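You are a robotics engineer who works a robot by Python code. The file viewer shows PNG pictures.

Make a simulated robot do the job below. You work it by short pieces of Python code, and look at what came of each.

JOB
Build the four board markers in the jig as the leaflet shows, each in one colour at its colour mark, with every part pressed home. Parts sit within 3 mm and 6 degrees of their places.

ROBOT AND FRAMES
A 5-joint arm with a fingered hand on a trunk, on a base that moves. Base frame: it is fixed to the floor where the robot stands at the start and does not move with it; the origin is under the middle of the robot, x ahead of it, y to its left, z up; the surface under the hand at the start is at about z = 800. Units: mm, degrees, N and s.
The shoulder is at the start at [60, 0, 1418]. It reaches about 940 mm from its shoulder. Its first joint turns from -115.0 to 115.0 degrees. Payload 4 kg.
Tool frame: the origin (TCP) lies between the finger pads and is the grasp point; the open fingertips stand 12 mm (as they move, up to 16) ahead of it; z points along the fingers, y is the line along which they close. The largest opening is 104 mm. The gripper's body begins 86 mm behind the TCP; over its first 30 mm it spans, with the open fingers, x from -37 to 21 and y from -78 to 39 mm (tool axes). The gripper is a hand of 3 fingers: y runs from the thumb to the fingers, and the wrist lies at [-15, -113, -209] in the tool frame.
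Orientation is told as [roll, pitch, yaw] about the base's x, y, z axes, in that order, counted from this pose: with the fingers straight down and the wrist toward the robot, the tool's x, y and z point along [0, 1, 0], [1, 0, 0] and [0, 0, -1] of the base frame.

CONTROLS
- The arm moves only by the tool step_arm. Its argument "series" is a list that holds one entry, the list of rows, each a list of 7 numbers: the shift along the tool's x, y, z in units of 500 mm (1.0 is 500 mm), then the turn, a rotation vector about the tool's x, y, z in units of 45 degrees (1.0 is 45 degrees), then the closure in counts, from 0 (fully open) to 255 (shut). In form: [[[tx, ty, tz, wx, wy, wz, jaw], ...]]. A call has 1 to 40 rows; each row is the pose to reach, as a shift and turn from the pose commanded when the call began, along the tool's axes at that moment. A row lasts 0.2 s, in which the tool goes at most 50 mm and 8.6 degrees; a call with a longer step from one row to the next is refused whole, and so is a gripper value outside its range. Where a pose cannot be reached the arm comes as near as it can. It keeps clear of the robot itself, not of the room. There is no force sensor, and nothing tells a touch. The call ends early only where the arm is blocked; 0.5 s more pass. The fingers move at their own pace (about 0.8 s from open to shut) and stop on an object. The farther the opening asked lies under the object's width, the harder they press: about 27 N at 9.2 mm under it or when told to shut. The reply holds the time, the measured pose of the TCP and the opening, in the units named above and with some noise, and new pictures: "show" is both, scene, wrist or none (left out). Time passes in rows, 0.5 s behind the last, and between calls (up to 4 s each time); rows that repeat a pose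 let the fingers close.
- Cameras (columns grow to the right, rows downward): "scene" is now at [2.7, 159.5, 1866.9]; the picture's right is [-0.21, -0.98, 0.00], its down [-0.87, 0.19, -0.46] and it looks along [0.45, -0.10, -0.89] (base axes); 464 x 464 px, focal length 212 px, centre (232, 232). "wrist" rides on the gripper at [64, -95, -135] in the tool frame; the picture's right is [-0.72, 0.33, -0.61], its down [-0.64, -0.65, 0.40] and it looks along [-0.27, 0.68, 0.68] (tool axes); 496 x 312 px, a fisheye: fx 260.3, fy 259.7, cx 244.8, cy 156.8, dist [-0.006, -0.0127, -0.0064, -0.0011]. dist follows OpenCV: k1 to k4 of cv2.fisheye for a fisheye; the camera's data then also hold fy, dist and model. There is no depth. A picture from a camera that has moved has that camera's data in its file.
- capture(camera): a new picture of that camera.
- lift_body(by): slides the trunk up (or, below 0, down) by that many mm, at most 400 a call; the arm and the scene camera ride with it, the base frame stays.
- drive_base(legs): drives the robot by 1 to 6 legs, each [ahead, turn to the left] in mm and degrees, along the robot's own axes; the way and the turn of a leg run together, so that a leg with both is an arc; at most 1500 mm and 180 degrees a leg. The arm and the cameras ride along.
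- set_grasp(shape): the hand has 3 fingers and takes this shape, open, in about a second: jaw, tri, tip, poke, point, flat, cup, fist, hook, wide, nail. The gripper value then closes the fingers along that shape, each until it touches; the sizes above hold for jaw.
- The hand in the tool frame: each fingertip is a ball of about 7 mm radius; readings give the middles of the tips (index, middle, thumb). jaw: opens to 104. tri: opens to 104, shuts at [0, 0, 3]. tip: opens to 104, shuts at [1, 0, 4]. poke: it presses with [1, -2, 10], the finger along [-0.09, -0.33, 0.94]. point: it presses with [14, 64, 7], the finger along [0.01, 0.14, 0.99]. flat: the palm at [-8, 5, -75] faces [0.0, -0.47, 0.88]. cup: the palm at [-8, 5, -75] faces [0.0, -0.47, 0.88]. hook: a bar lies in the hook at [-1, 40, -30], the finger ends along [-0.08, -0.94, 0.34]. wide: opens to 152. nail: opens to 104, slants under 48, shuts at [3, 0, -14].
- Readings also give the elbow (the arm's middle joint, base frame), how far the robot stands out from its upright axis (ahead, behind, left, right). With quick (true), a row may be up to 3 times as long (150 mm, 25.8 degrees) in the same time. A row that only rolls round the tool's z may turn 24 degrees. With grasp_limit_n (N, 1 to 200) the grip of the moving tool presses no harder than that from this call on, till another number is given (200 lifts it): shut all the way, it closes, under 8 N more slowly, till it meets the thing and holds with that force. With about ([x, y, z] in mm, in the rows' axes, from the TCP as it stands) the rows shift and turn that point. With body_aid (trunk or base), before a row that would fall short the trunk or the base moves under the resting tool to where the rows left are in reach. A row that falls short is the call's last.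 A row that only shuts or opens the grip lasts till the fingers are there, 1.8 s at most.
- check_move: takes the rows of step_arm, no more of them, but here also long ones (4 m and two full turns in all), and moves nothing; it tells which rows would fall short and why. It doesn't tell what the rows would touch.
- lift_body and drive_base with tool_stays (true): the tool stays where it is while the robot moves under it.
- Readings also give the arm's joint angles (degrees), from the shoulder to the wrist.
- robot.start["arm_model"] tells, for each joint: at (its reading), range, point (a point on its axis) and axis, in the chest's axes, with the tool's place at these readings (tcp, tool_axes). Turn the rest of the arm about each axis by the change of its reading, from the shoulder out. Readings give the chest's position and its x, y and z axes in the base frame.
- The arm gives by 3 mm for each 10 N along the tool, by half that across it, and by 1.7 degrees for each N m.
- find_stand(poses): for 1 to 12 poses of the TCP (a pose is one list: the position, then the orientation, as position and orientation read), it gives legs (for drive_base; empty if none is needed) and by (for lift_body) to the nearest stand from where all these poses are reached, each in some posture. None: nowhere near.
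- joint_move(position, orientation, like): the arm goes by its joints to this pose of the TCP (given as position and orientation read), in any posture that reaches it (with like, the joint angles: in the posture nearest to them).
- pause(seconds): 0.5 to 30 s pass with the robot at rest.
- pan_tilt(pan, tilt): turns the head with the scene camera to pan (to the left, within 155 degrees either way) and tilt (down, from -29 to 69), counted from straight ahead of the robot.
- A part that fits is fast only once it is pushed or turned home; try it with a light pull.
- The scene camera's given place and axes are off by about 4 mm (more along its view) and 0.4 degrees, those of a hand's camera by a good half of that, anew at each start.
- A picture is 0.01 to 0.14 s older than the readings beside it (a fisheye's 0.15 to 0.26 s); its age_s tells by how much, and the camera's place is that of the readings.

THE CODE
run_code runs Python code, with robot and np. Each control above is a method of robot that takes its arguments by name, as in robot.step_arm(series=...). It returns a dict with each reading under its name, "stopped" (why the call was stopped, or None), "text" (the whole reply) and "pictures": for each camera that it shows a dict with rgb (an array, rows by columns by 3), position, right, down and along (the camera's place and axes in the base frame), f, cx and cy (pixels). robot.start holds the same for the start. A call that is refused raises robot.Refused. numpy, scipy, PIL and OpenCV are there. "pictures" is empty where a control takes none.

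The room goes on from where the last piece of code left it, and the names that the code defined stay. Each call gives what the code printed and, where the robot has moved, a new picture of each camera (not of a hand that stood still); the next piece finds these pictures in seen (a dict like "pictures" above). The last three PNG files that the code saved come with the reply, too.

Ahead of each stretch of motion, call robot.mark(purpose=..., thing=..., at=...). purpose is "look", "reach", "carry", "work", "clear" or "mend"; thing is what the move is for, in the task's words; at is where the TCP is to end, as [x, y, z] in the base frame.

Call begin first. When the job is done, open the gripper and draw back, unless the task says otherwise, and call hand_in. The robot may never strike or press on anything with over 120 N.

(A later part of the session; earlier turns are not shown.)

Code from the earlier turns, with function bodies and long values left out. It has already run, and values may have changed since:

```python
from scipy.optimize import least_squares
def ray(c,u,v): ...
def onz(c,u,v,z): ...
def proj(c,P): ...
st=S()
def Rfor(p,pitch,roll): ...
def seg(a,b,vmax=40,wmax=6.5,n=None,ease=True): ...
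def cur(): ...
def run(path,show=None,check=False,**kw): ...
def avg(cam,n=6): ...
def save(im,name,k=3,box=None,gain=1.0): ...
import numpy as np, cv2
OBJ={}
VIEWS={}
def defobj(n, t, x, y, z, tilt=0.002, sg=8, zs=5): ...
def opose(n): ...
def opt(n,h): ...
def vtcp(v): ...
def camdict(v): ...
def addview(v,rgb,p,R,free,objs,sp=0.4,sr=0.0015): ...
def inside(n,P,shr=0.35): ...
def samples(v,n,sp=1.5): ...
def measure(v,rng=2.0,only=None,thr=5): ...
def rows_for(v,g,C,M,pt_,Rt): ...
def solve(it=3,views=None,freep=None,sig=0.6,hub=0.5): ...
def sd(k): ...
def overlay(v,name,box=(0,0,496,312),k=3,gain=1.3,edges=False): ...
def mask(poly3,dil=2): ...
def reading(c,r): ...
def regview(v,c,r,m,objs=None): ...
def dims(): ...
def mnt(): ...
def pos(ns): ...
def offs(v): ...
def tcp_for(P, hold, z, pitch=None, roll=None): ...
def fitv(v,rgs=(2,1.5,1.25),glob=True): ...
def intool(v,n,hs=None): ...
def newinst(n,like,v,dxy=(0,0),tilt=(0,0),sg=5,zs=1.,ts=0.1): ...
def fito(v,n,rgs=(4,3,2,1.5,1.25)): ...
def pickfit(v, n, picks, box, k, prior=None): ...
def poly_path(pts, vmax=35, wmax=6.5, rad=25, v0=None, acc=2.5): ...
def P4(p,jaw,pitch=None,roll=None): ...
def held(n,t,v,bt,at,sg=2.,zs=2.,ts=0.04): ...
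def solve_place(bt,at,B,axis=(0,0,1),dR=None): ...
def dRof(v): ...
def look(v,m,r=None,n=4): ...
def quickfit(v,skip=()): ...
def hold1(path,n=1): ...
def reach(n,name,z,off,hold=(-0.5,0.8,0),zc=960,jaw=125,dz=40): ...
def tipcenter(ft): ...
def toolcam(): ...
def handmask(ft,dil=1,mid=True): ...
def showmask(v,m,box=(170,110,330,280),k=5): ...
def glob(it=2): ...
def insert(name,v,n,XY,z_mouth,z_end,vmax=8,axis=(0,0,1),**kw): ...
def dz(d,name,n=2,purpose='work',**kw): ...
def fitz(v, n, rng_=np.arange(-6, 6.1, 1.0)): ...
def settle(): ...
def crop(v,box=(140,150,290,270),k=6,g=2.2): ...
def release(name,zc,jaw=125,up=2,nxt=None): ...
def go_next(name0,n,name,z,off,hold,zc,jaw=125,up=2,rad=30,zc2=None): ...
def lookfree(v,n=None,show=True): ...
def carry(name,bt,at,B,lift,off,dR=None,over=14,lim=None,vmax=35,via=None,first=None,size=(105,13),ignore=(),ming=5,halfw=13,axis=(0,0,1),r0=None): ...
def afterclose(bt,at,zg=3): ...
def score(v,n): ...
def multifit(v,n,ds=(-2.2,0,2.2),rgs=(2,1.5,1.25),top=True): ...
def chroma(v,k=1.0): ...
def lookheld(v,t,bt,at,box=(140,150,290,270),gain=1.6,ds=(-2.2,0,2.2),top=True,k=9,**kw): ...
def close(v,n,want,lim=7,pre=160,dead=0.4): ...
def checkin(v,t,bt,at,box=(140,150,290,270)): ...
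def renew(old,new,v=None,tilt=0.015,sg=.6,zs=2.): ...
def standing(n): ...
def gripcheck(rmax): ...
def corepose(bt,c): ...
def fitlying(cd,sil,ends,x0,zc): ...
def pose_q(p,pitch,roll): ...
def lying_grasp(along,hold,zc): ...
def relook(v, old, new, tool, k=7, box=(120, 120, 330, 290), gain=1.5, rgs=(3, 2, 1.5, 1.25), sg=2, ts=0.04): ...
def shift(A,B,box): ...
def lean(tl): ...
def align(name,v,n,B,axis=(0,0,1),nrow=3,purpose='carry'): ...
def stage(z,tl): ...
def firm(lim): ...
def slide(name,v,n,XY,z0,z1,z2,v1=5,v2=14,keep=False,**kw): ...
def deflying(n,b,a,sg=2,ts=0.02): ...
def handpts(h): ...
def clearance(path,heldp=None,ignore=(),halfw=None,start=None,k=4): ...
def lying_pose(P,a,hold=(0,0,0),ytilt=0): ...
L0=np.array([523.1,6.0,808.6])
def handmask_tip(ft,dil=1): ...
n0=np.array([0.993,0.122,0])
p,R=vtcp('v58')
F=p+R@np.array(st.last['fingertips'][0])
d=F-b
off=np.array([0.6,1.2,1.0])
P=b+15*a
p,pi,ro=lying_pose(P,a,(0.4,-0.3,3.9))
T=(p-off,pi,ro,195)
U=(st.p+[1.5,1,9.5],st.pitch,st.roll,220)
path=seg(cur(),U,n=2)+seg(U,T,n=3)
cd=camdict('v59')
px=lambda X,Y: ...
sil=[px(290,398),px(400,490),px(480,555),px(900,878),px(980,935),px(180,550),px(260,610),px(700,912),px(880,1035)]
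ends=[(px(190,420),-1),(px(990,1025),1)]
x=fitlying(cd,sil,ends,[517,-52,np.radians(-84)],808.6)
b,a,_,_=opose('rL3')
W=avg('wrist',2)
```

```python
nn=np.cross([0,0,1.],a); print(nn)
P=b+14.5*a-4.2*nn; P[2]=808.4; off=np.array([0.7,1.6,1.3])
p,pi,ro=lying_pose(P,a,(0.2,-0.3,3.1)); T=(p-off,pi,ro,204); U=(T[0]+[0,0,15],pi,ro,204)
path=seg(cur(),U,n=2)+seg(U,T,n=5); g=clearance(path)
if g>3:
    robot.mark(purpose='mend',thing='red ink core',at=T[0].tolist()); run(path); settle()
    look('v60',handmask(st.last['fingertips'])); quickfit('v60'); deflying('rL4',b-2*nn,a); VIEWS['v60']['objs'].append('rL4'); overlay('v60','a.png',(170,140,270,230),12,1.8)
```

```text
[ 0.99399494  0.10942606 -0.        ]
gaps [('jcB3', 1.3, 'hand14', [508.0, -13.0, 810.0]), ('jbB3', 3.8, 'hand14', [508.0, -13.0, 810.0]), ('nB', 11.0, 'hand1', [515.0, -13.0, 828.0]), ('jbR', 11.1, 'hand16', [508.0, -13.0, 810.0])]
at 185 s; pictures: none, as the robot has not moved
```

```python
P=b+11.5*a-4.2*nn; P[2]=808.4
p,pi,ro=lying_pose(P,a,(0.2,-0.3,3.1)); T=(p-off,pi,ro,204); U=(T[0]+[0,0,15],pi,ro,204)
path=seg(cur(),U,n=2)+seg(U,T,n=5); g=clearance([(x[0]+off,)+x[1:] for x in path])
if g>3:
    robot.mark(purpose='mend',thing='red ink core',at=T[0].tolist()); run(path); settle()
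    look('v60',handmask(st.last['fingertips'])); quickfit('v60'); deflying('rL4',b-2*nn,a); VIEWS['v60']['objs'].append('rL4'); overlay('v60','a.png',(170,140,270,230),12,1.8)
```

```text
gaps [('jcB3', 5.1, 'hand14', [509.0, -9.0, 812.0]), ('jbB3', 7.5, 'hand14', [509.0, -9.0, 812.0]), ('jbR', 10.0, 'hand14', [509.0, -9.0, 812.0]), ('nB', 11.3, 'hand1', [515.0, -11.0, 828.0])]
{'time_s': 187.0, 'position': [509.0, -9.6, 812.2], 'orientation': [-6.1, -0.4, 6.0], 'width': 19.0, 'joint angles': [1.8, 92.3, 0.0, 79.8, 0.0, -30.0, -10.0], 'chest position': [-89.0, 1.4, 1417.3], 'stopped': None}
  err [1.1 0.6 2. ] [ 0.2 -0.4 -0.1]
settled 187.5 [509.0, -9.8, 812.0] [-6.1, -0.4, 6.0] 21.9 [[0.1, 16.8, 3.9], [-8.3, -3.7, -47.2], [-0.4, -19.1, 2.9]]
{'v60': 0.3}
v60 dpose [-0.0, -0.62, 0.23] [-0.1  -0.13 -0.13] offs [1.45 1.87 2.21]
at 187 s; pictures: scene, wrist, a.png
```

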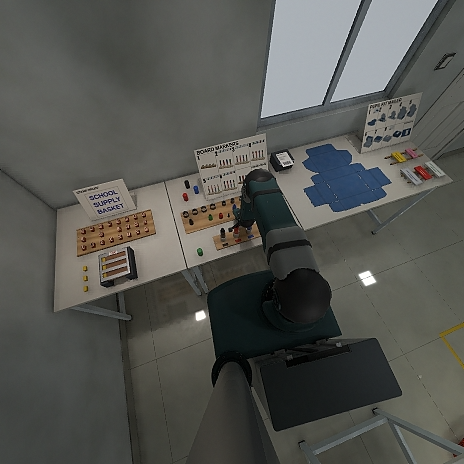

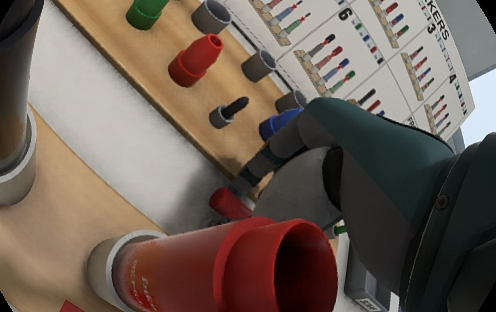

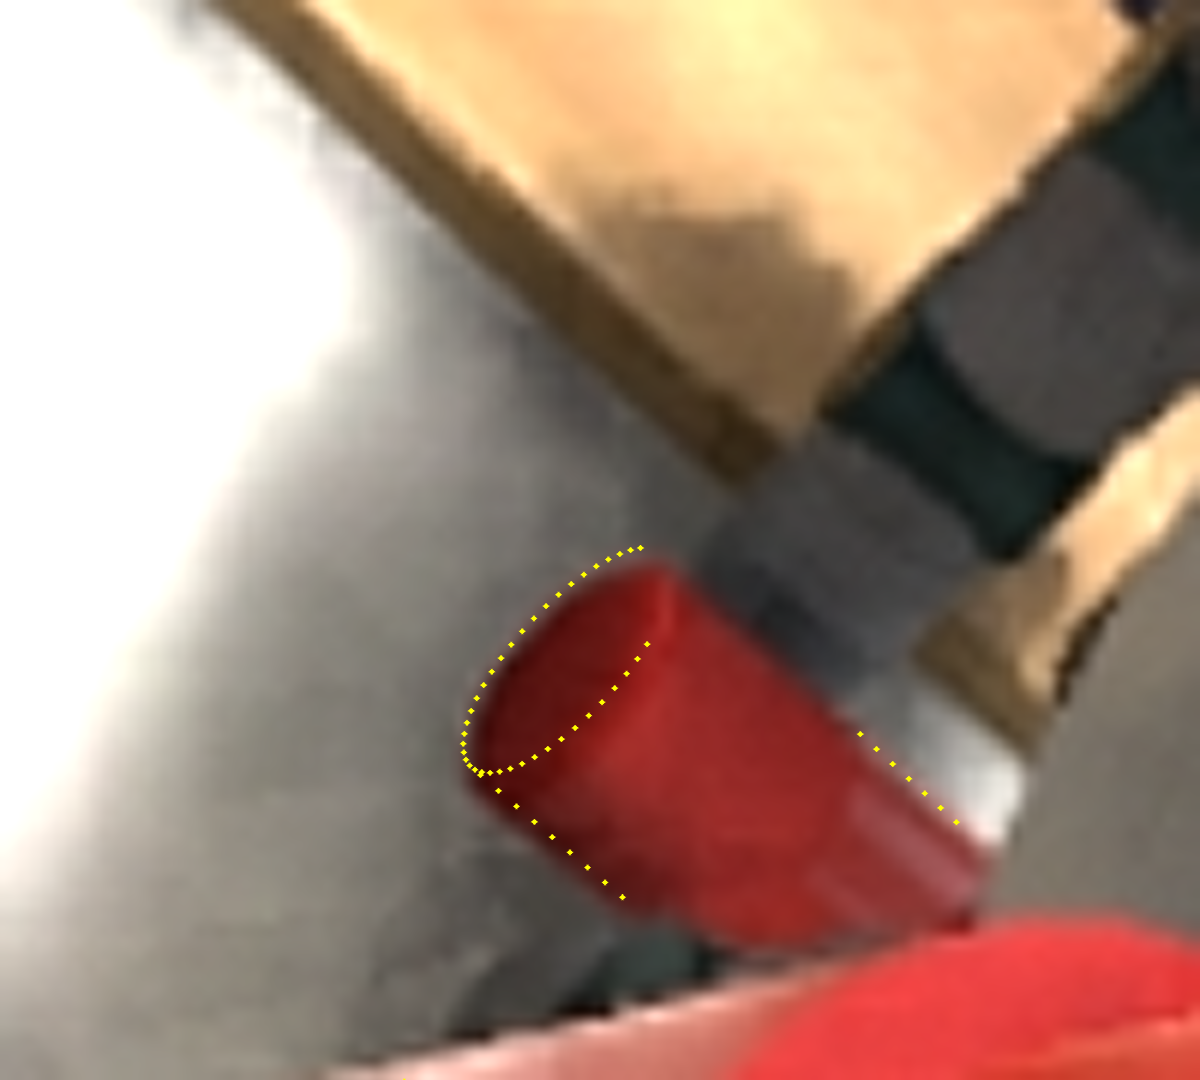

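```python
fito('v60','rL4',(2.5,2,1.5,1.25)); b,a,_,_=opose('rL4'); p,R=vtcp('v60'); bt=R.T@(b-p); at=R.T@a; print('end in tool',bt.round(1),at.round(3),'at x=0',(bt-at*bt[0]/at[0]).round(1))
T=(st.p+[0,0,-1.1],st.pitch,st.roll,st.jaw)
robot.mark(purpose='mend',thing='red ink core',at=T[0].tolist())
r=run([T,T[:3]+(216,),T[:3]+(226,),T[:3]+(226,)],grasp_limit_n=15); print(r['fingertips'])
U=(st.p+[1,0,14],st.pitch,st.roll,226); run(seg(cur(),U,n=3)); settle()
bt,at=relook('v61','rL4','rH',(bt+[0,-1,-0.8],at),box=(150,130,330,300),k=6)
```

```text
rL4 [508.3   2.5 808.6] [  7.5 -56.8] 0.19 0.13
end in tool [11.2 -0.   2.7] [-0.994  0.027  0.106] at x=0 [0.  0.3 3.9]
{'time_s': 189.0, 'position': [508.4, -9.7, 811.3], 'orientation': [-6.1, -0.2, 6.0], 'width': 17.6, 'joint angles': [1.8, 92.3, 0.0, 79.7, 0.0, -29.7, -10.0], 'chest position': [-89.0, 1.3, 1417.3], 'stopped': None}
  err [0.5 0.5 2.2] [ 0.1 -0.2 -0.1]
[[1.9, 13.1, 2.5], [-8.5, -2.6, -55.1], [0.3, -12.2, 1.7]]
{'time_s': 190.0, 'position': [510.9, -9.1, 825.4], 'orientation': [-6.0, -0.2, 6.0], 'width': 17.6, 'joint angles': [1.8, 90.1, 0.0, 82.0, 0.0, -29.7, -9.9], 'chest position': [-88.7, 1.2, 1417.3], 'stopped': None}
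  err [2.  1.1 2.3] [ 0.2 -0.2 -0.1]
settled 190.5 [511.1, -9.1, 825.5] [-6.0, -0.2, 6.0] 17.6 [[1.9, 13.1, 2.5], [-8.1, -2.5, -58.8], [0.3, -12.2, 1.7]]
{'v61': 0.25}
v61 dpose [-0.33, -0.07, 0.23] [ 0.09  0.08 -0.06] offs [2.06 2.22 1.98]
rH [508.7   3.  822. ] [  7.8 -56.8] 0.95 0.47
end in tool [11.4 -1.1  1.9] at 12.5 [-1.  -0.7  3.1] [-0.994  0.032  0.1  ] far end [-100.2    2.4   13.2]
at 191 s; pictures: scene, wrist, a.png
```

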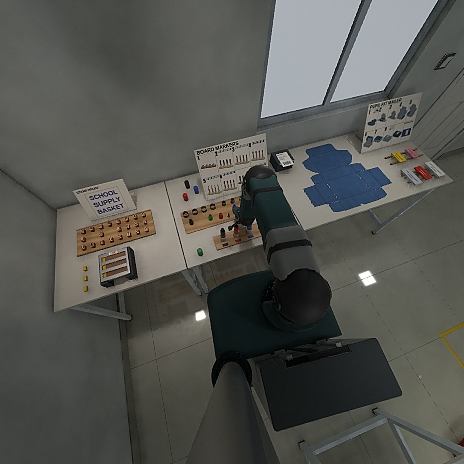

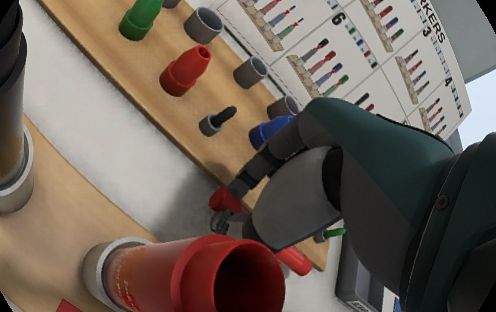

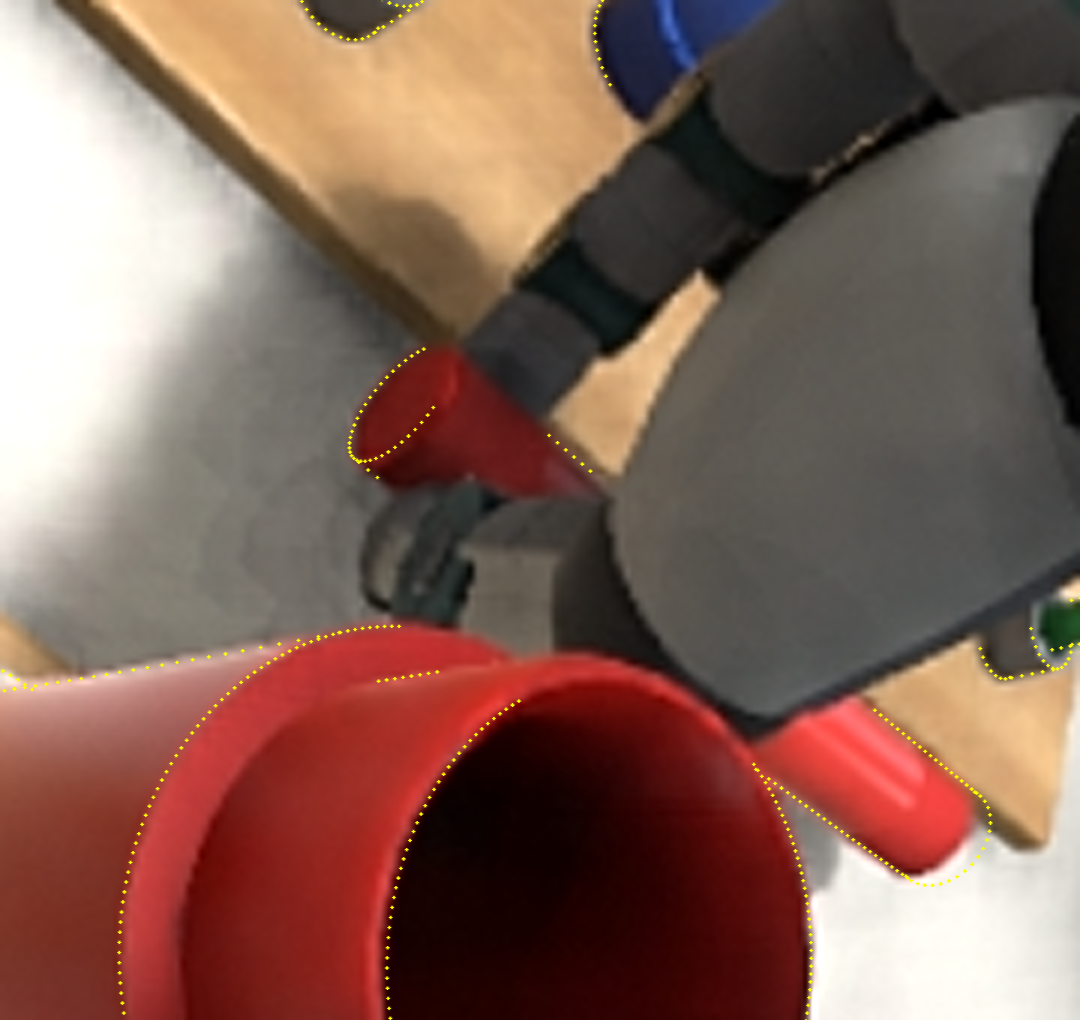

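```python
def fitfree(cd,sil,ends,b0,a0_,r=8.15,L=112.2,sb=2.,sa=.3):
    C=cd['position']; e1=np.cross(a0_,[1,0.01,0.02]); e1/=np.linalg.norm(e1); e2=np.cross(a0_,e1)
    def un(x):
        a=a0_+x[3]*e1+x[4]*e2; return x[:3],a/np.linalg.norm(a)
    def f(x):
        b,a=un(x); out=[]
        for u,v in sil:
            d=ray(cd,u,v); nn=np.cross(d,a); nn/=np.linalg.norm(nn); out.append(abs((b-C)@nn)-r)
        for (u,v),sg in ends:
            ph=np.linspace(0,2*np.pi,180); e=np.cross(a,e1); e/=np.linalg.norm(e); c=b+(L if sg>0 else 0)*a
            uv=proj(cd,c+r*(np.cos(ph)[:,None]*e+np.sin(ph)[:,None]*np.cross(a,e))); t=proj(cd,c+sg*4*a)[0]-proj(cd,c)[0]; t/=np.linalg.norm(t)
            out.append((uv@t).max()-np.array([u,v])@t)
        return np.r_[np.array(out)/.3,(b-b0)/sb,x[3:]/sa]
    s=least_squares(f,np.r_[b0,0,0]); print((s.fun[:-5]*.3).round(2)); return un(s.x)
cd=camdict('v61'); px=lambda X,Y:(150+X/6,130+Y/6); p,R=vtcp('v61'); b,a,_,_=opose('rH')
b1,a1=fitfree(cd,[px(470,360),px(530,415),px(600,485),px(865,702),px(950,775),px(770,770),px(890,865),px(375,478)],[(px(385,380),-1),(px(955,850),1)],b,a,sb=1.)
print(b1,a1,b1+112*a1,R.T@(b1-p),R.T@a1, R.T@(b1+11*a1-p))
```

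```text
[ 0.41  0.24 -0.57  0.14 -0.21 -0.75  0.32  0.43  0.01 -0.02]
[508.67446516   2.6936686  822.4205154 ] [ 0.16245593 -0.9859746  -0.03823817] [ 526.86952877 -107.73548675  818.13784013] [11.05788922 -1.17793626  1.5457182 ] [-0.98853206  0.05820432  0.13934353] [ 0.18403654 -0.53768871  3.07849703]
at 191 s; pictures: none, as the robot has not moved
```

```python
bt=R.T@(b1-p); at=R.T@a1; BT=bt+112.2*at; AT=-at
off=np.array([1.0,1.5,1.5]); B=np.r_[opose('jbR')[0][:2],927]
pp,pi,ro=solve_place(BT,AT,B); tgt=pp-off; print(tgt,pi,ro,Rfor(tgt,pi,ro)[1].round(1))
j=st.jaw
pts=[cur(),(st.p+[3,0,75],st.pitch,st.roll,j),(np.array([505,5,1045.]),pi+4,ro-8,j),(tgt+[0,0,14],pi,ro,j),(tgt,pi,ro,j)]
path=poly_path(pts,vmax=35,wmax=6,rad=[35,40,14],acc=4); print(len(path))
g=clearance(path,(BT,AT,112,8.2),halfw=8,k=6)
g2=clearance(path[7:],(np.array([-10,0,110.]),np.array([0.09,0,-1.]),112,8.2),halfw=8,start=path[6])
for x in path[::2]:
    R_,q,e=Rfor(*x[:3]); print(x[0].round(),q.round(),(x[0]+R_@BT).round())
low=(tgt-[0,0,62],pi,ro,j); clearance([low],halfw=8,start=low)
```

```text
[ 423.36120102   20.30713898 1026.91197913] 98.41310578583413 87.82836019964276 [   2.1   89.6    0.   116.6    0.  -107.8   87.8]
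25
gaps [('jbR', 7.8, 'part', [423.0, 20.0, 1027.0]), ('jcB3', 10.1, 'hand14', [509.0, -10.0, 825.0]), ('jbB3', 15.7, 'hand14', [509.0, -10.0, 825.0]), ('jcK', 19.0, 'hand16', [509.0, -10.0, 825.0]), ('jbR', 19.4, 'hand14', [509.0, -10.0, 825.0]), ('nB', 19.7, 'hand2', [509.0, -10.0, 825.0])]
gaps [('nK', 18.7, 'part', [509.0, -4.0, 959.0]), ('hnB', 22.8, 'part', [510.0, -7.0, 933.0]), ('nB', 23.8, 'part', [510.0, -5.0, 946.0]), ('hnK', 31.3, 'part', [510.0, -5.0, 946.0])]
[509. -10. 827.] [  2.  89.   0.  83.   0. -30. -10.] [ 525. -110.  821.]
[510. -10. 862.] [  2.  84.   0.  89.   0. -30. -10.] [ 527. -110.  855.]
[511.  -9. 907.] [  2.  77.   0.  97.   0. -35.  -2.] [ 516. -109.  892.]
[510.  -7. 929.] [  3.  75.   0. 102.   0. -43.   9.] [ 503. -105.  902.]
[510.  -5. 946.] [  3.  75.   0. 106.   0. -51.  19.] [493. -97. 906.]
[509.  -3. 963.] [  4.  74.   0. 108.   0. -58.  30.] [486. -86. 909.]
[508.  -2. 980.] [  4.  75.   0. 111.   0. -65.  40.] [483. -73. 912.]
[507.   0. 997.] [  4.  76.   0. 112.   0. -72.  51.] [484. -57. 917.]
[ 506.    2. 1014.] [  4.  77.   0. 113.   0. -79.  61.] [487. -40. 924.]
[ 500.    5. 1030.] [  4.  79.   0. 114.   0. -86.  72.] [487. -21. 933.]
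[ 479.   10. 1042.] [  3.  82.   0. 115.   0. -95.  82.] [475.   1. 941.]
[ 431.   19. 1041.] [   2.   87.    0.  119.    0. -106.   87.] [433.  20. 939.]
[ 423.   20. 1027.] [   2.   90.    0.  117.    0. -108.   88.] [426.  23. 925.]
gaps [('jcB3', 33.3, 'hand6', [423.0, 20.0, 965.0]), ('jbR', 39.8, 'hand0', [423.0, 20.0, 965.0]), ('jbB3', 41.0, 'hand6', [423.0, 20.0, 965.0]), ('jcK', 58.6, 'hand7', [423.0, 20.0, 965.0])]
at 191 s; pictures: none, as the robot has not moved
```

```python
path[-1]=(path[-1][0]+[0,0,1.5],)+path[-1][1:]
robot.mark(purpose='mend',thing='red ink core',at=path[-1][0].tolist()); run(path); settle()
bt2,at2=relook('v62','rH','rH2',(bt,at),box=(170,140,370,312),k=6)
```

```text
{'time_s': 195.9, 'position': [425.0, 18.8, 1030.7], 'orientation': [82.2, 3.6, -55.2], 'width': 17.3, 'joint angles': [2.0, 89.2, 0.0, 117.0, 0.0, -107.8, 88.2], 'chest position': [-88.7, 1.3, 1417.3], 'stopped': None}
  err [ 1.6 -1.5  2.3] [ 0.3 -0.  -0.1]
settled 196.4 [425.0, 18.9, 1030.7] [82.2, 3.6, -55.2] 17.7 [[1.6, 12.2, 3.3], [-8.1, -2.5, -58.8], [0.8, -14.0, 2.2]]
{'v62': 0.2}
v62 dpose [-0.2, -0.64, 0.1] [-0.05  0.03  0.05] offs [ 0.96 -1.4   2.45]
rH2 [ 426.8   21.2 1041.8] [-1.5  1.8] 1.15 0.14
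end in tool [11.3 -1.2  1.9] at 12.5 [-1.1 -0.9  3.5] [-0.991  0.021  0.133] far end [-99.9   1.2  16.8]
at 196 s; pictures: scene, wrist, a.png
```

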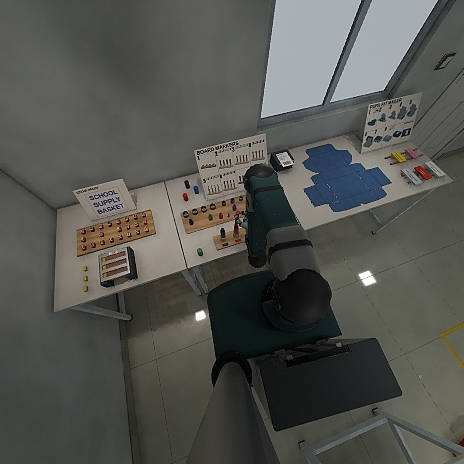

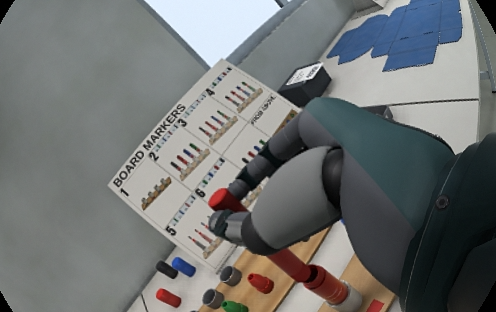

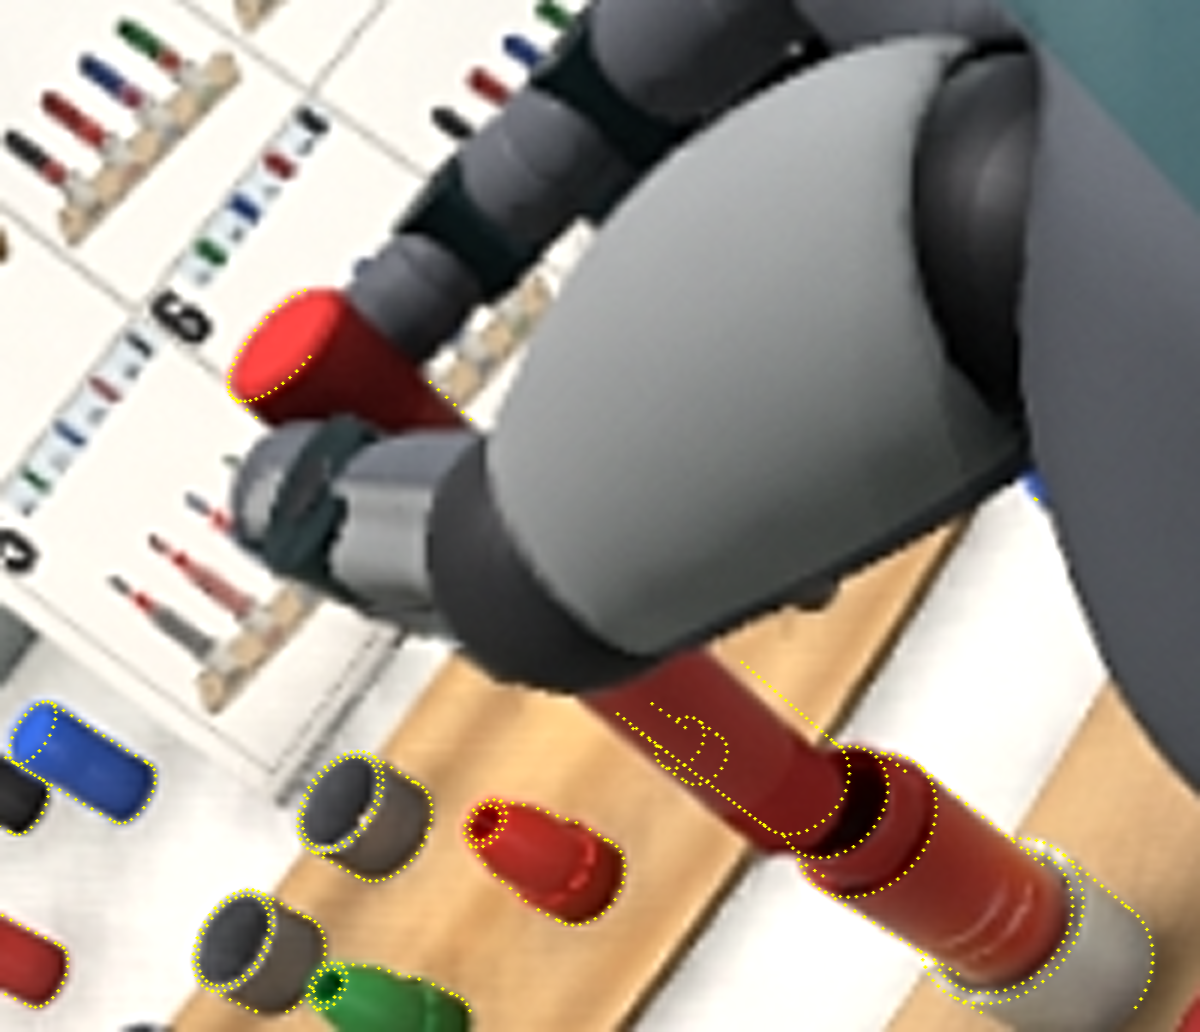

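```python
save(VIEWS['v62']['rgb'],'a.png',16,(255,240,335,305),2.0)
```

```text
at 196 s; pictures: a.png
```

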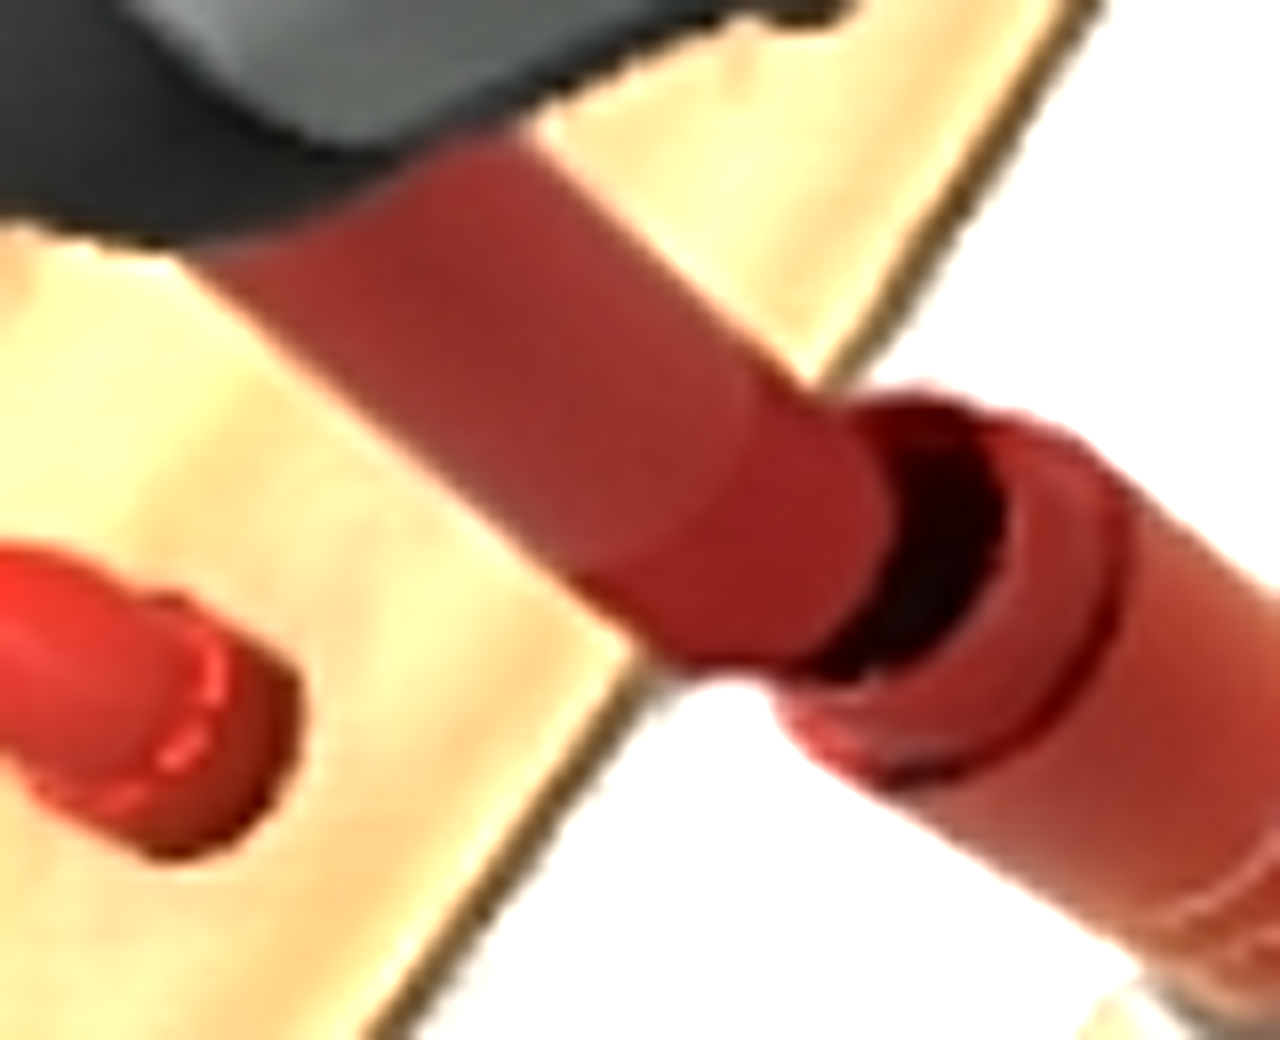

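```python
cd=camdict('v62'); p,R=vtcp('v62'); b,a,_,_=opose('rH2')
px=lambda X,Y:(255+X/16,240+Y/16); p6=lambda X,Y:(170+X/6,140+Y/6)
b1,a1=fitfree(cd,[px(545,150),px(700,305),px(800,388),px(195,268),px(400,438),px(620,628),p6(440,390),p6(255,415)],[(p6(265,318),-1),(px(868,600),1)],b,a,sb=.7)
print(b1,a1,b1+112.2*a1)
def setaxis(n,v,b,a,sg=1.,ts=0.02):
    defobj(n,'core',b[0],b[1],b[2],tilt=ts,sg=sg,zs=sg); e=np.cross([0.3,1,0.1],a); e/=np.linalg.norm(e); OBJ[n]['R0']=np.stack([e,np.cross(a,e),a],1)
    if n not in VIEWS[v]['objs']: VIEWS[v]['objs'].append(n)
setaxis('rH2','v62',b1,a1,.7); fito('v62','rH2',(1.5,1.25,1.25)); overlay('v62','a.png',(195,175,345,312),8,1.6)
b,a,_,_=opose('rH2'); bt=R.T@(b-p); at=R.T@a; print(b,a,b+112.2*a,bt,at,bt+11*at)
```

```text
[ 0.06 -0.33  0.04 -0.2  -0.26  0.16  0.25  0.24 -0.05 -0.03]
[ 426.85309129   20.77827065 1042.07911859] [-0.04919471  0.06321245 -0.99678687] [421.33344471  27.87070801 930.23963168]
rH2 [ 426.2   21.  1042.1] [-2.3  3.5] 0.56 0.12
[ 426.20047839   21.00208987 1042.10454559] [-0.04078062  0.06150165 -0.99727353] [421.62489284  27.90257507 930.21045584] [11.44921208 -1.33527141  1.19657651] [-0.99045176 -0.01222505  0.13731664] [ 0.55424273 -1.46974701  2.70705956]
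at 196 s; pictures: a.png
```

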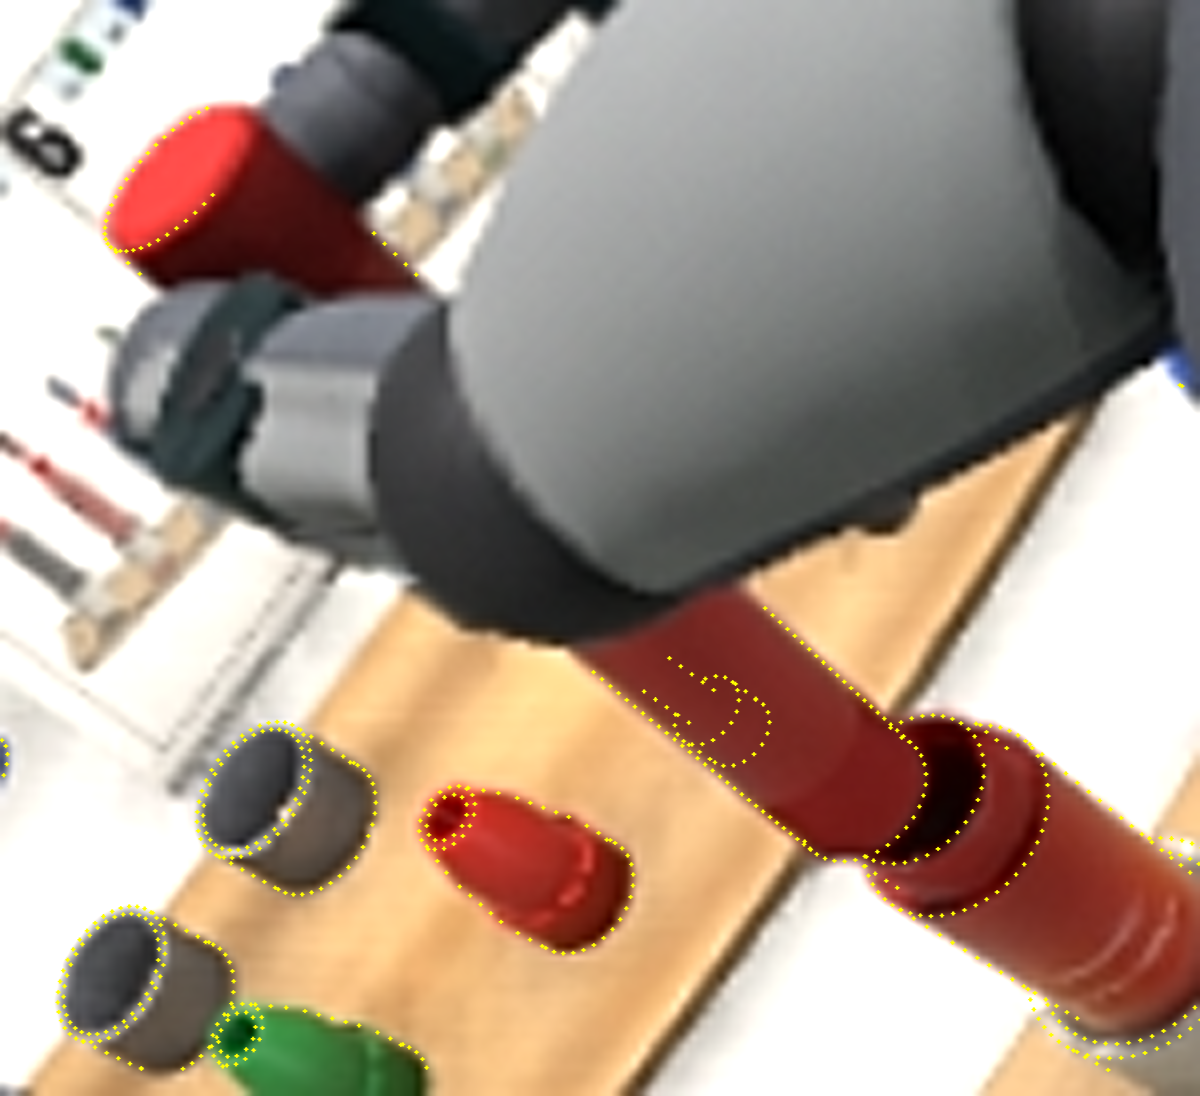

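```python
def align2(name,v,BT,AT,B,nrow=3,purpose='mend',axis=(0,0,1)):
    p,pi,ro=solve_place(BT,AT,B,axis,dRof(v)); tgt=p-offs(v); print('corr',(tgt-st.p).round(2),round(pi-st.pitch,2),round(ro-st.roll,2),Rfor(tgt,pi,ro)[1].round(1))
    robot.mark(purpose=purpose,thing=name,at=tgt.tolist()); run(seg(cur(),(tgt,pi,ro,st.jaw),n=nrow))
align2('red ink core','v62',bt+112.2*at,-at,np.r_[opose('jbR')[0][:2],921.5],4); settle()
look('v63',handmask(st.last['fingertips'])); quickfit('v63'); p,R=vtcp('v63'); setaxis('rH3','v63',p+R@bt,R@at,.7); fito('v63','rH3',(2,1.5,1.25,1.25)); overlay('v63','a.png',(195,175,345,312),8,1.6)
b,a,_,_=opose('rH3'); bt=R.T@(b-p); at=R.T@a; print(b,a,b+112.2*a,bt,at,bt+11*at)
save(VIEWS['v63']['rgb'],'b.png',16,(255,240,335,305),2.0)
```

```text
corr [ 0.84  2.32 -8.33] -2.48 -3.46 [   1.9   92.     0.   113.9    0.  -109.9   84.4]
{'time_s': 197.5, 'position': [426.7, 21.2, 1020.7], 'orientation': [81.9, -0.9, -54.4], 'width': 17.7, 'joint angles': [1.8, 91.8, 0.0, 113.8, 0.0, -109.7, 84.5], 'chest position': [-88.7, 1.3, 1417.3], 'stopped': None}
  err [ 2.5 -1.4  0.6] [ 0.  -0.   0.1]
settled 198.0 [426.6, 21.1, 1020.9] [81.9, -1.0, -54.4] 17.7 [[1.6, 12.2, 3.3], [-8.1, -2.5, -58.8], [0.8, -14.0, 2.2]]
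{'v63': 0.23}
v63 dpose [-0.48, -0.72, 0.12] [-0.02  0.07  0.02] offs [ 1.93 -1.36  1.69]
rH3 [ 426.9   24.4 1033. ] [ 0.5 -0.8] 0.57 0.12
[ 426.89760302   24.3855873  1032.98514608] [ 0.00888422 -0.01466065 -0.99985306] [427.89441202  22.74066191 920.80163307] [11.47298453 -1.89826678  0.84627931] [-9.90402800e-01  5.43125309e-05  1.38211039e-01] [ 0.57855374 -1.89766935  2.36660074]
at 198 s; pictures: scene, wrist, a.png, b.png
```

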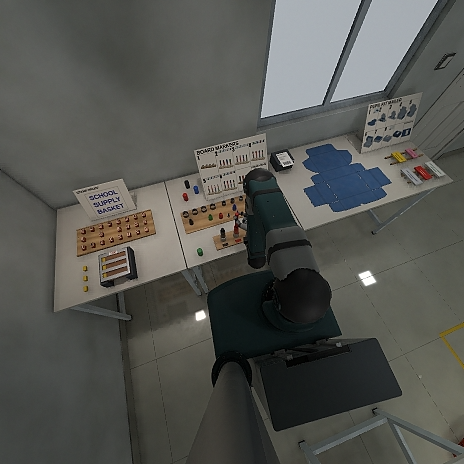

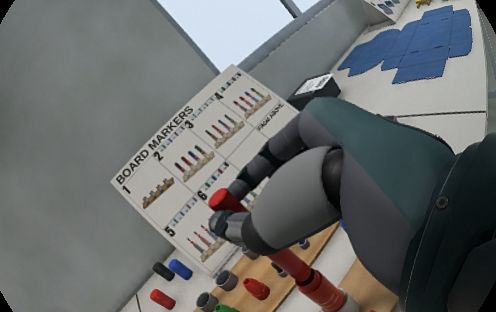

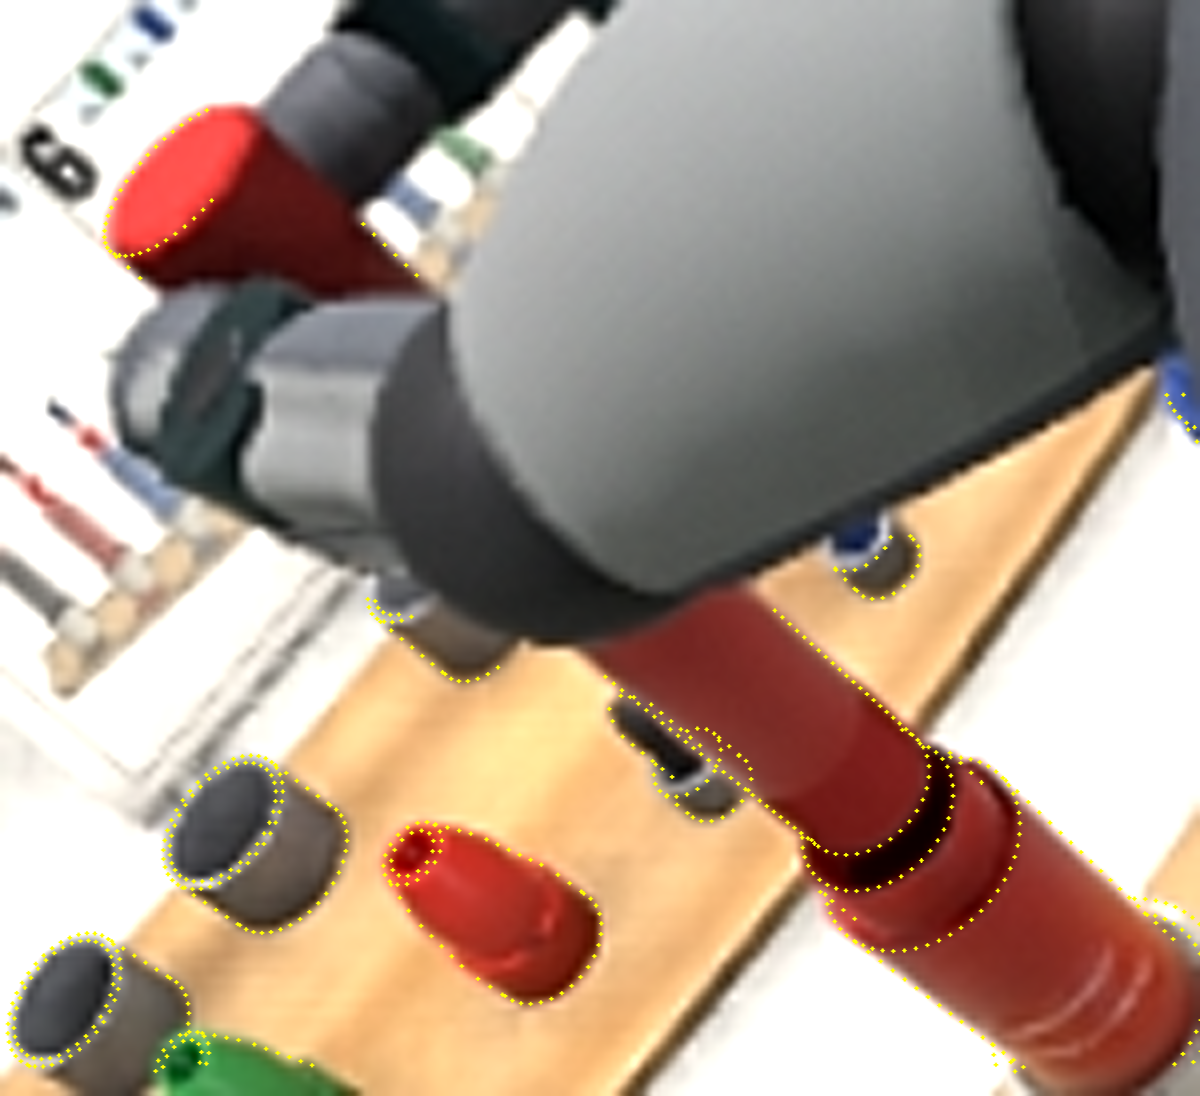

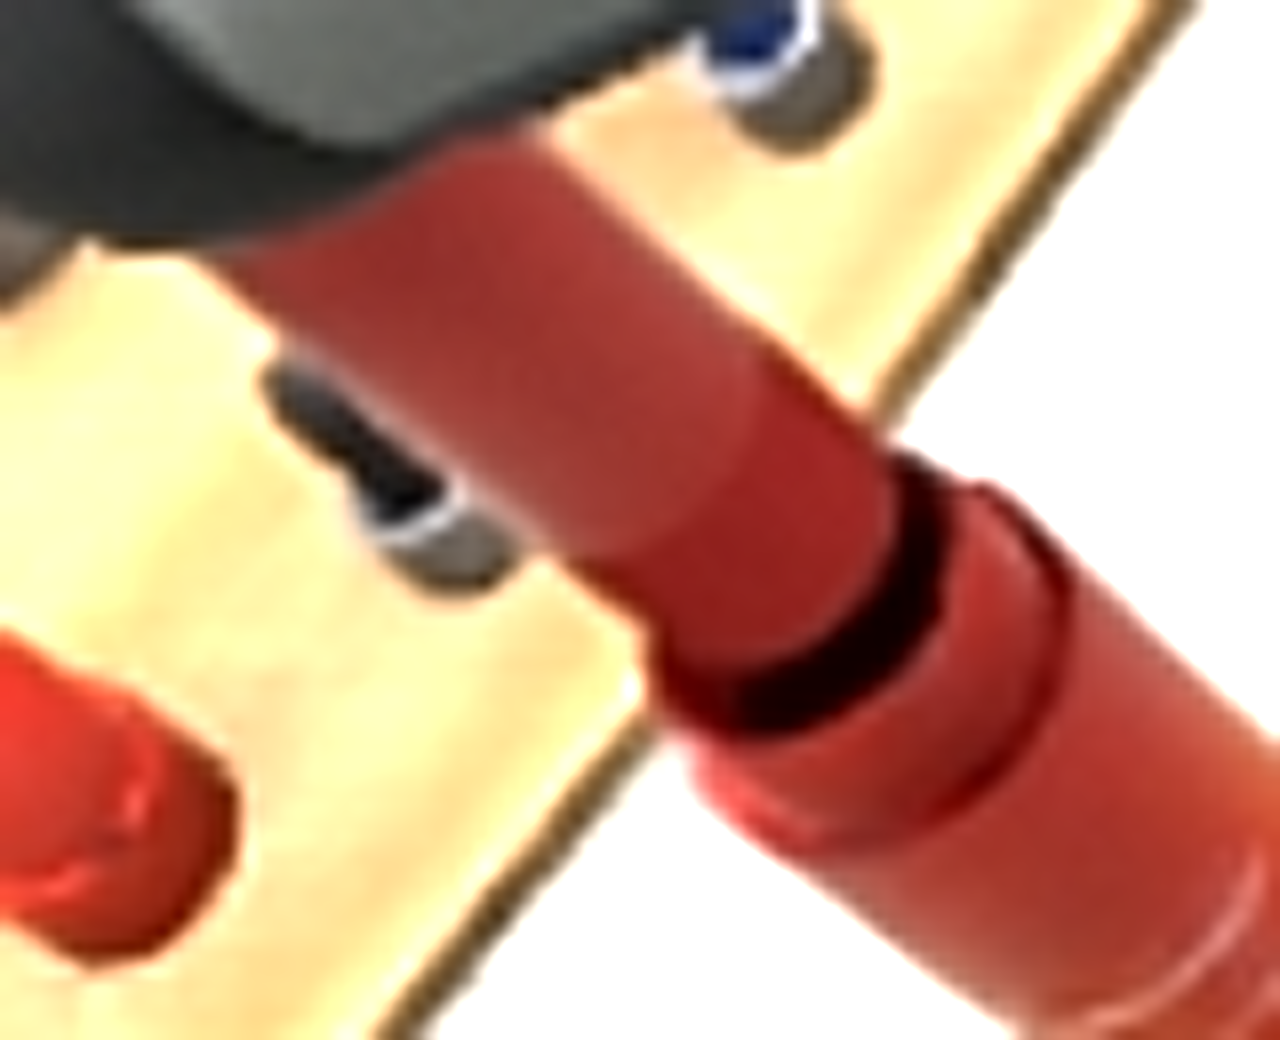

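```python
M_=opt('jbR',105); print(M_)
BT=bt+112.2*at; AT=-at; off=offs('v63'); dR=dRof('v63')
def placed(B,axis=(0,0,1)):
    p,pi,ro=solve_place(BT,AT,B,axis,dR); return (p-off,pi,ro,st.jaw)
ax=np.array([-0.004,0.007,1]); ax/=np.linalg.norm(ax)
A=placed(np.r_[M_[:2],920.5],ax); B=placed(np.r_[M_[:2],904],ax); print(A[0]-st.p,A[1]-st.pitch,A[2]-st.roll)
robot.mark(purpose='mend',thing='red ink core',at=B[0].tolist()); run([A,A]+seg(A,B,n=4)); settle()
look('v64',handmask(st.last['fingertips'])); quickfit('v64'); p,R=vtcp('v64'); setaxis('rH4','v64',p+R@bt,R@at,.7); fito('v64','rH4',(2,1.5,1.25,1.25)); overlay('v64','a.png',(195,175,345,312),8,1.6)
b,a,_,_=opose('rH4'); print(b,a,b+112.2*a,R.T@(b-p),R.T@a)
```

```text
[426.65251273  23.98577041 917.59198792]
[-0.75600225  0.47413884 -0.31578969] 0.29175889648249154 0.43238139914171825
{'time_s': 199.6, 'position': [424.6, 24.0, 1004.9], 'orientation': [82.0, -0.3, -54.4], 'width': 17.5, 'joint angles': [1.6, 94.4, 0.0, 111.0, 0.0, -109.2, 85.0], 'chest position': [-88.7, 1.2, 1417.3], 'stopped': None}
  err [1.2 0.9 1.6] [ 0.1 -0.   0.1]
settled 200.1 [424.6, 24.0, 1005.0] [82.0, -0.3, -54.4] 17.5 [[1.6, 12.2, 3.3], [-8.1, -2.5, -58.8], [0.1, -14.1, 1.7]]
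{'v64': 0.31}
v64 dpose [-0.09, -0.02, -0.08] [-0.21 -0.03 -0.09] offs [0.84 0.87 1.57]
rH4 [ 424.6   27.  1015.5] [ 1.7 -1.4] 0.61 0.13
[ 424.59339662   27.00925392 1015.53903446] [ 0.02985607 -0.02406447 -0.99926449] [427.94324771  24.30922013 903.42155895] [10.89518401 -2.21470151  0.50184044] [-0.98829782  0.02929641  0.1496968 ]
at 200 s; pictures: scene, wrist, a.png
```

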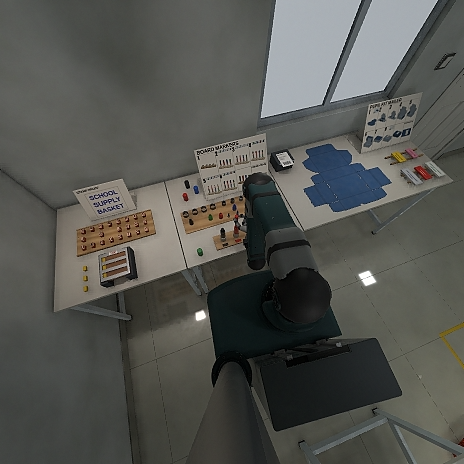

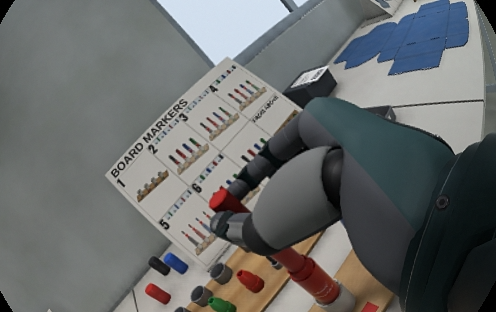

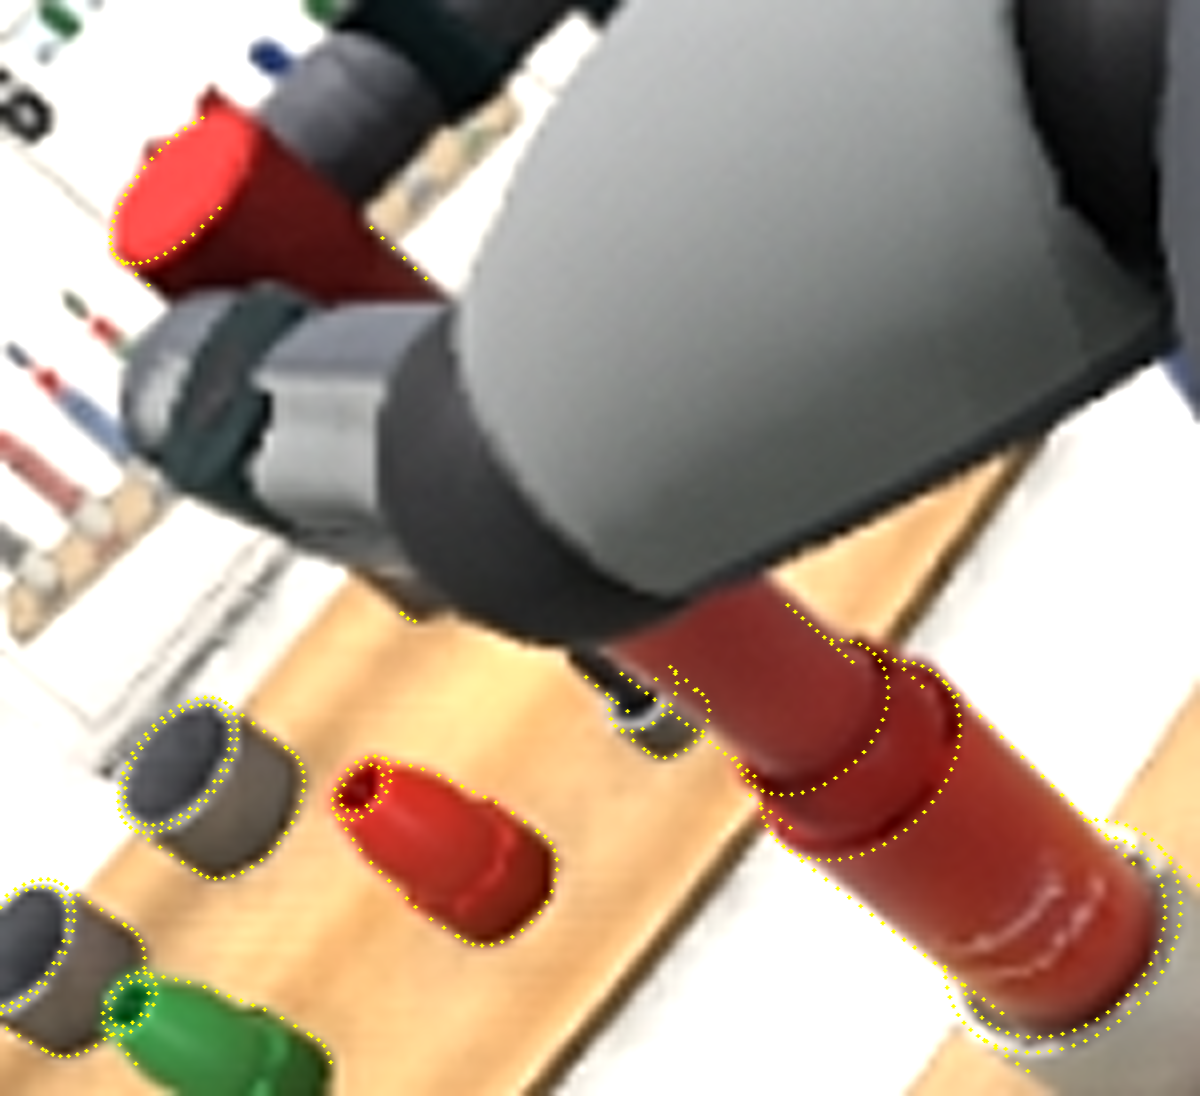

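```python
bt=R.T@(b-p); at=R.T@a; BT=bt+112.2*at; AT=-at; off=offs('v64'); dR=dRof('v64')
top=p+R@(bt+11*at); d=np.r_[M_[:2]-top[:2],0]; print(d)
A=(st.p+d*0.7+[0,0,-10],st.pitch,st.roll,st.jaw); B=(st.p+d*0.8+[0,0,-66],st.pitch,st.roll,st.jaw)
path=poly_path([cur(),A,B],vmax=12,rad=6,acc=2); g=clearance(path,halfw=8,ignore=('jbR',)); clearance(path,halfw=8)
if g>10:
    robot.mark(purpose='mend',thing='red ink core',at=B[0].tolist()); run(path); settle()
    look('v65',handmask(st.last['fingertips'])); quickfit('v65'); p,R=vtcp('v65'); setaxis('rH5','v65',p+R@bt,R@at,.7); overlay('v65','a.png',(170,150,345,312),6,1.6)
```

```text
[ 1.73069933 -2.75877431  0.        ]
gaps [('jcB3', 17.4, 'hand2', [425.0, 21.0, 937.0]), ('jbB3', 22.4, 'hand6', [425.0, 21.0, 937.0]), ('jcK', 48.0, 'hand7', [425.0, 21.0, 937.0]), ('jbK2', 48.4, 'hand7', [425.0, 21.0, 937.0])]
gaps [('jbR', 11.8, 'hand7', [425.0, 21.0, 937.0]), ('jcB3', 17.4, 'hand2', [425.0, 21.0, 937.0]), ('jbB3', 22.4, 'hand6', [425.0, 21.0, 937.0]), ('jcK', 48.0, 'hand7', [425.0, 21.0, 937.0])]
{'time_s': 202.0, 'position': [426.6, 20.5, 937.2], 'orientation': [82.2, -0.2, -54.7], 'width': 17.5, 'joint angles': [1.9, 105.1, 0.0, 97.2, 0.0, -106.1, 85.1], 'chest position': [-88.7, 1.3, 1417.3], 'stopped': None}
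  err [ 1.8 -0.4 -0.1] [ 0.3 -0.1  0.1]
settled 202.5 [426.7, 20.4, 937.2] [82.2, -0.2, -54.7] 17.5 [[1.6, 12.2, 3.3], [-8.1, -2.5, -58.8], [0.1, -14.1, 1.7]]
{'v65': 0.32}
v65 dpose [-0.26, -0.81, 0.55] [-0.09  0.15 -0.04] offs [ 1.63 -0.45  1.64]
at 203 s; pictures: scene, wrist, a.png
```

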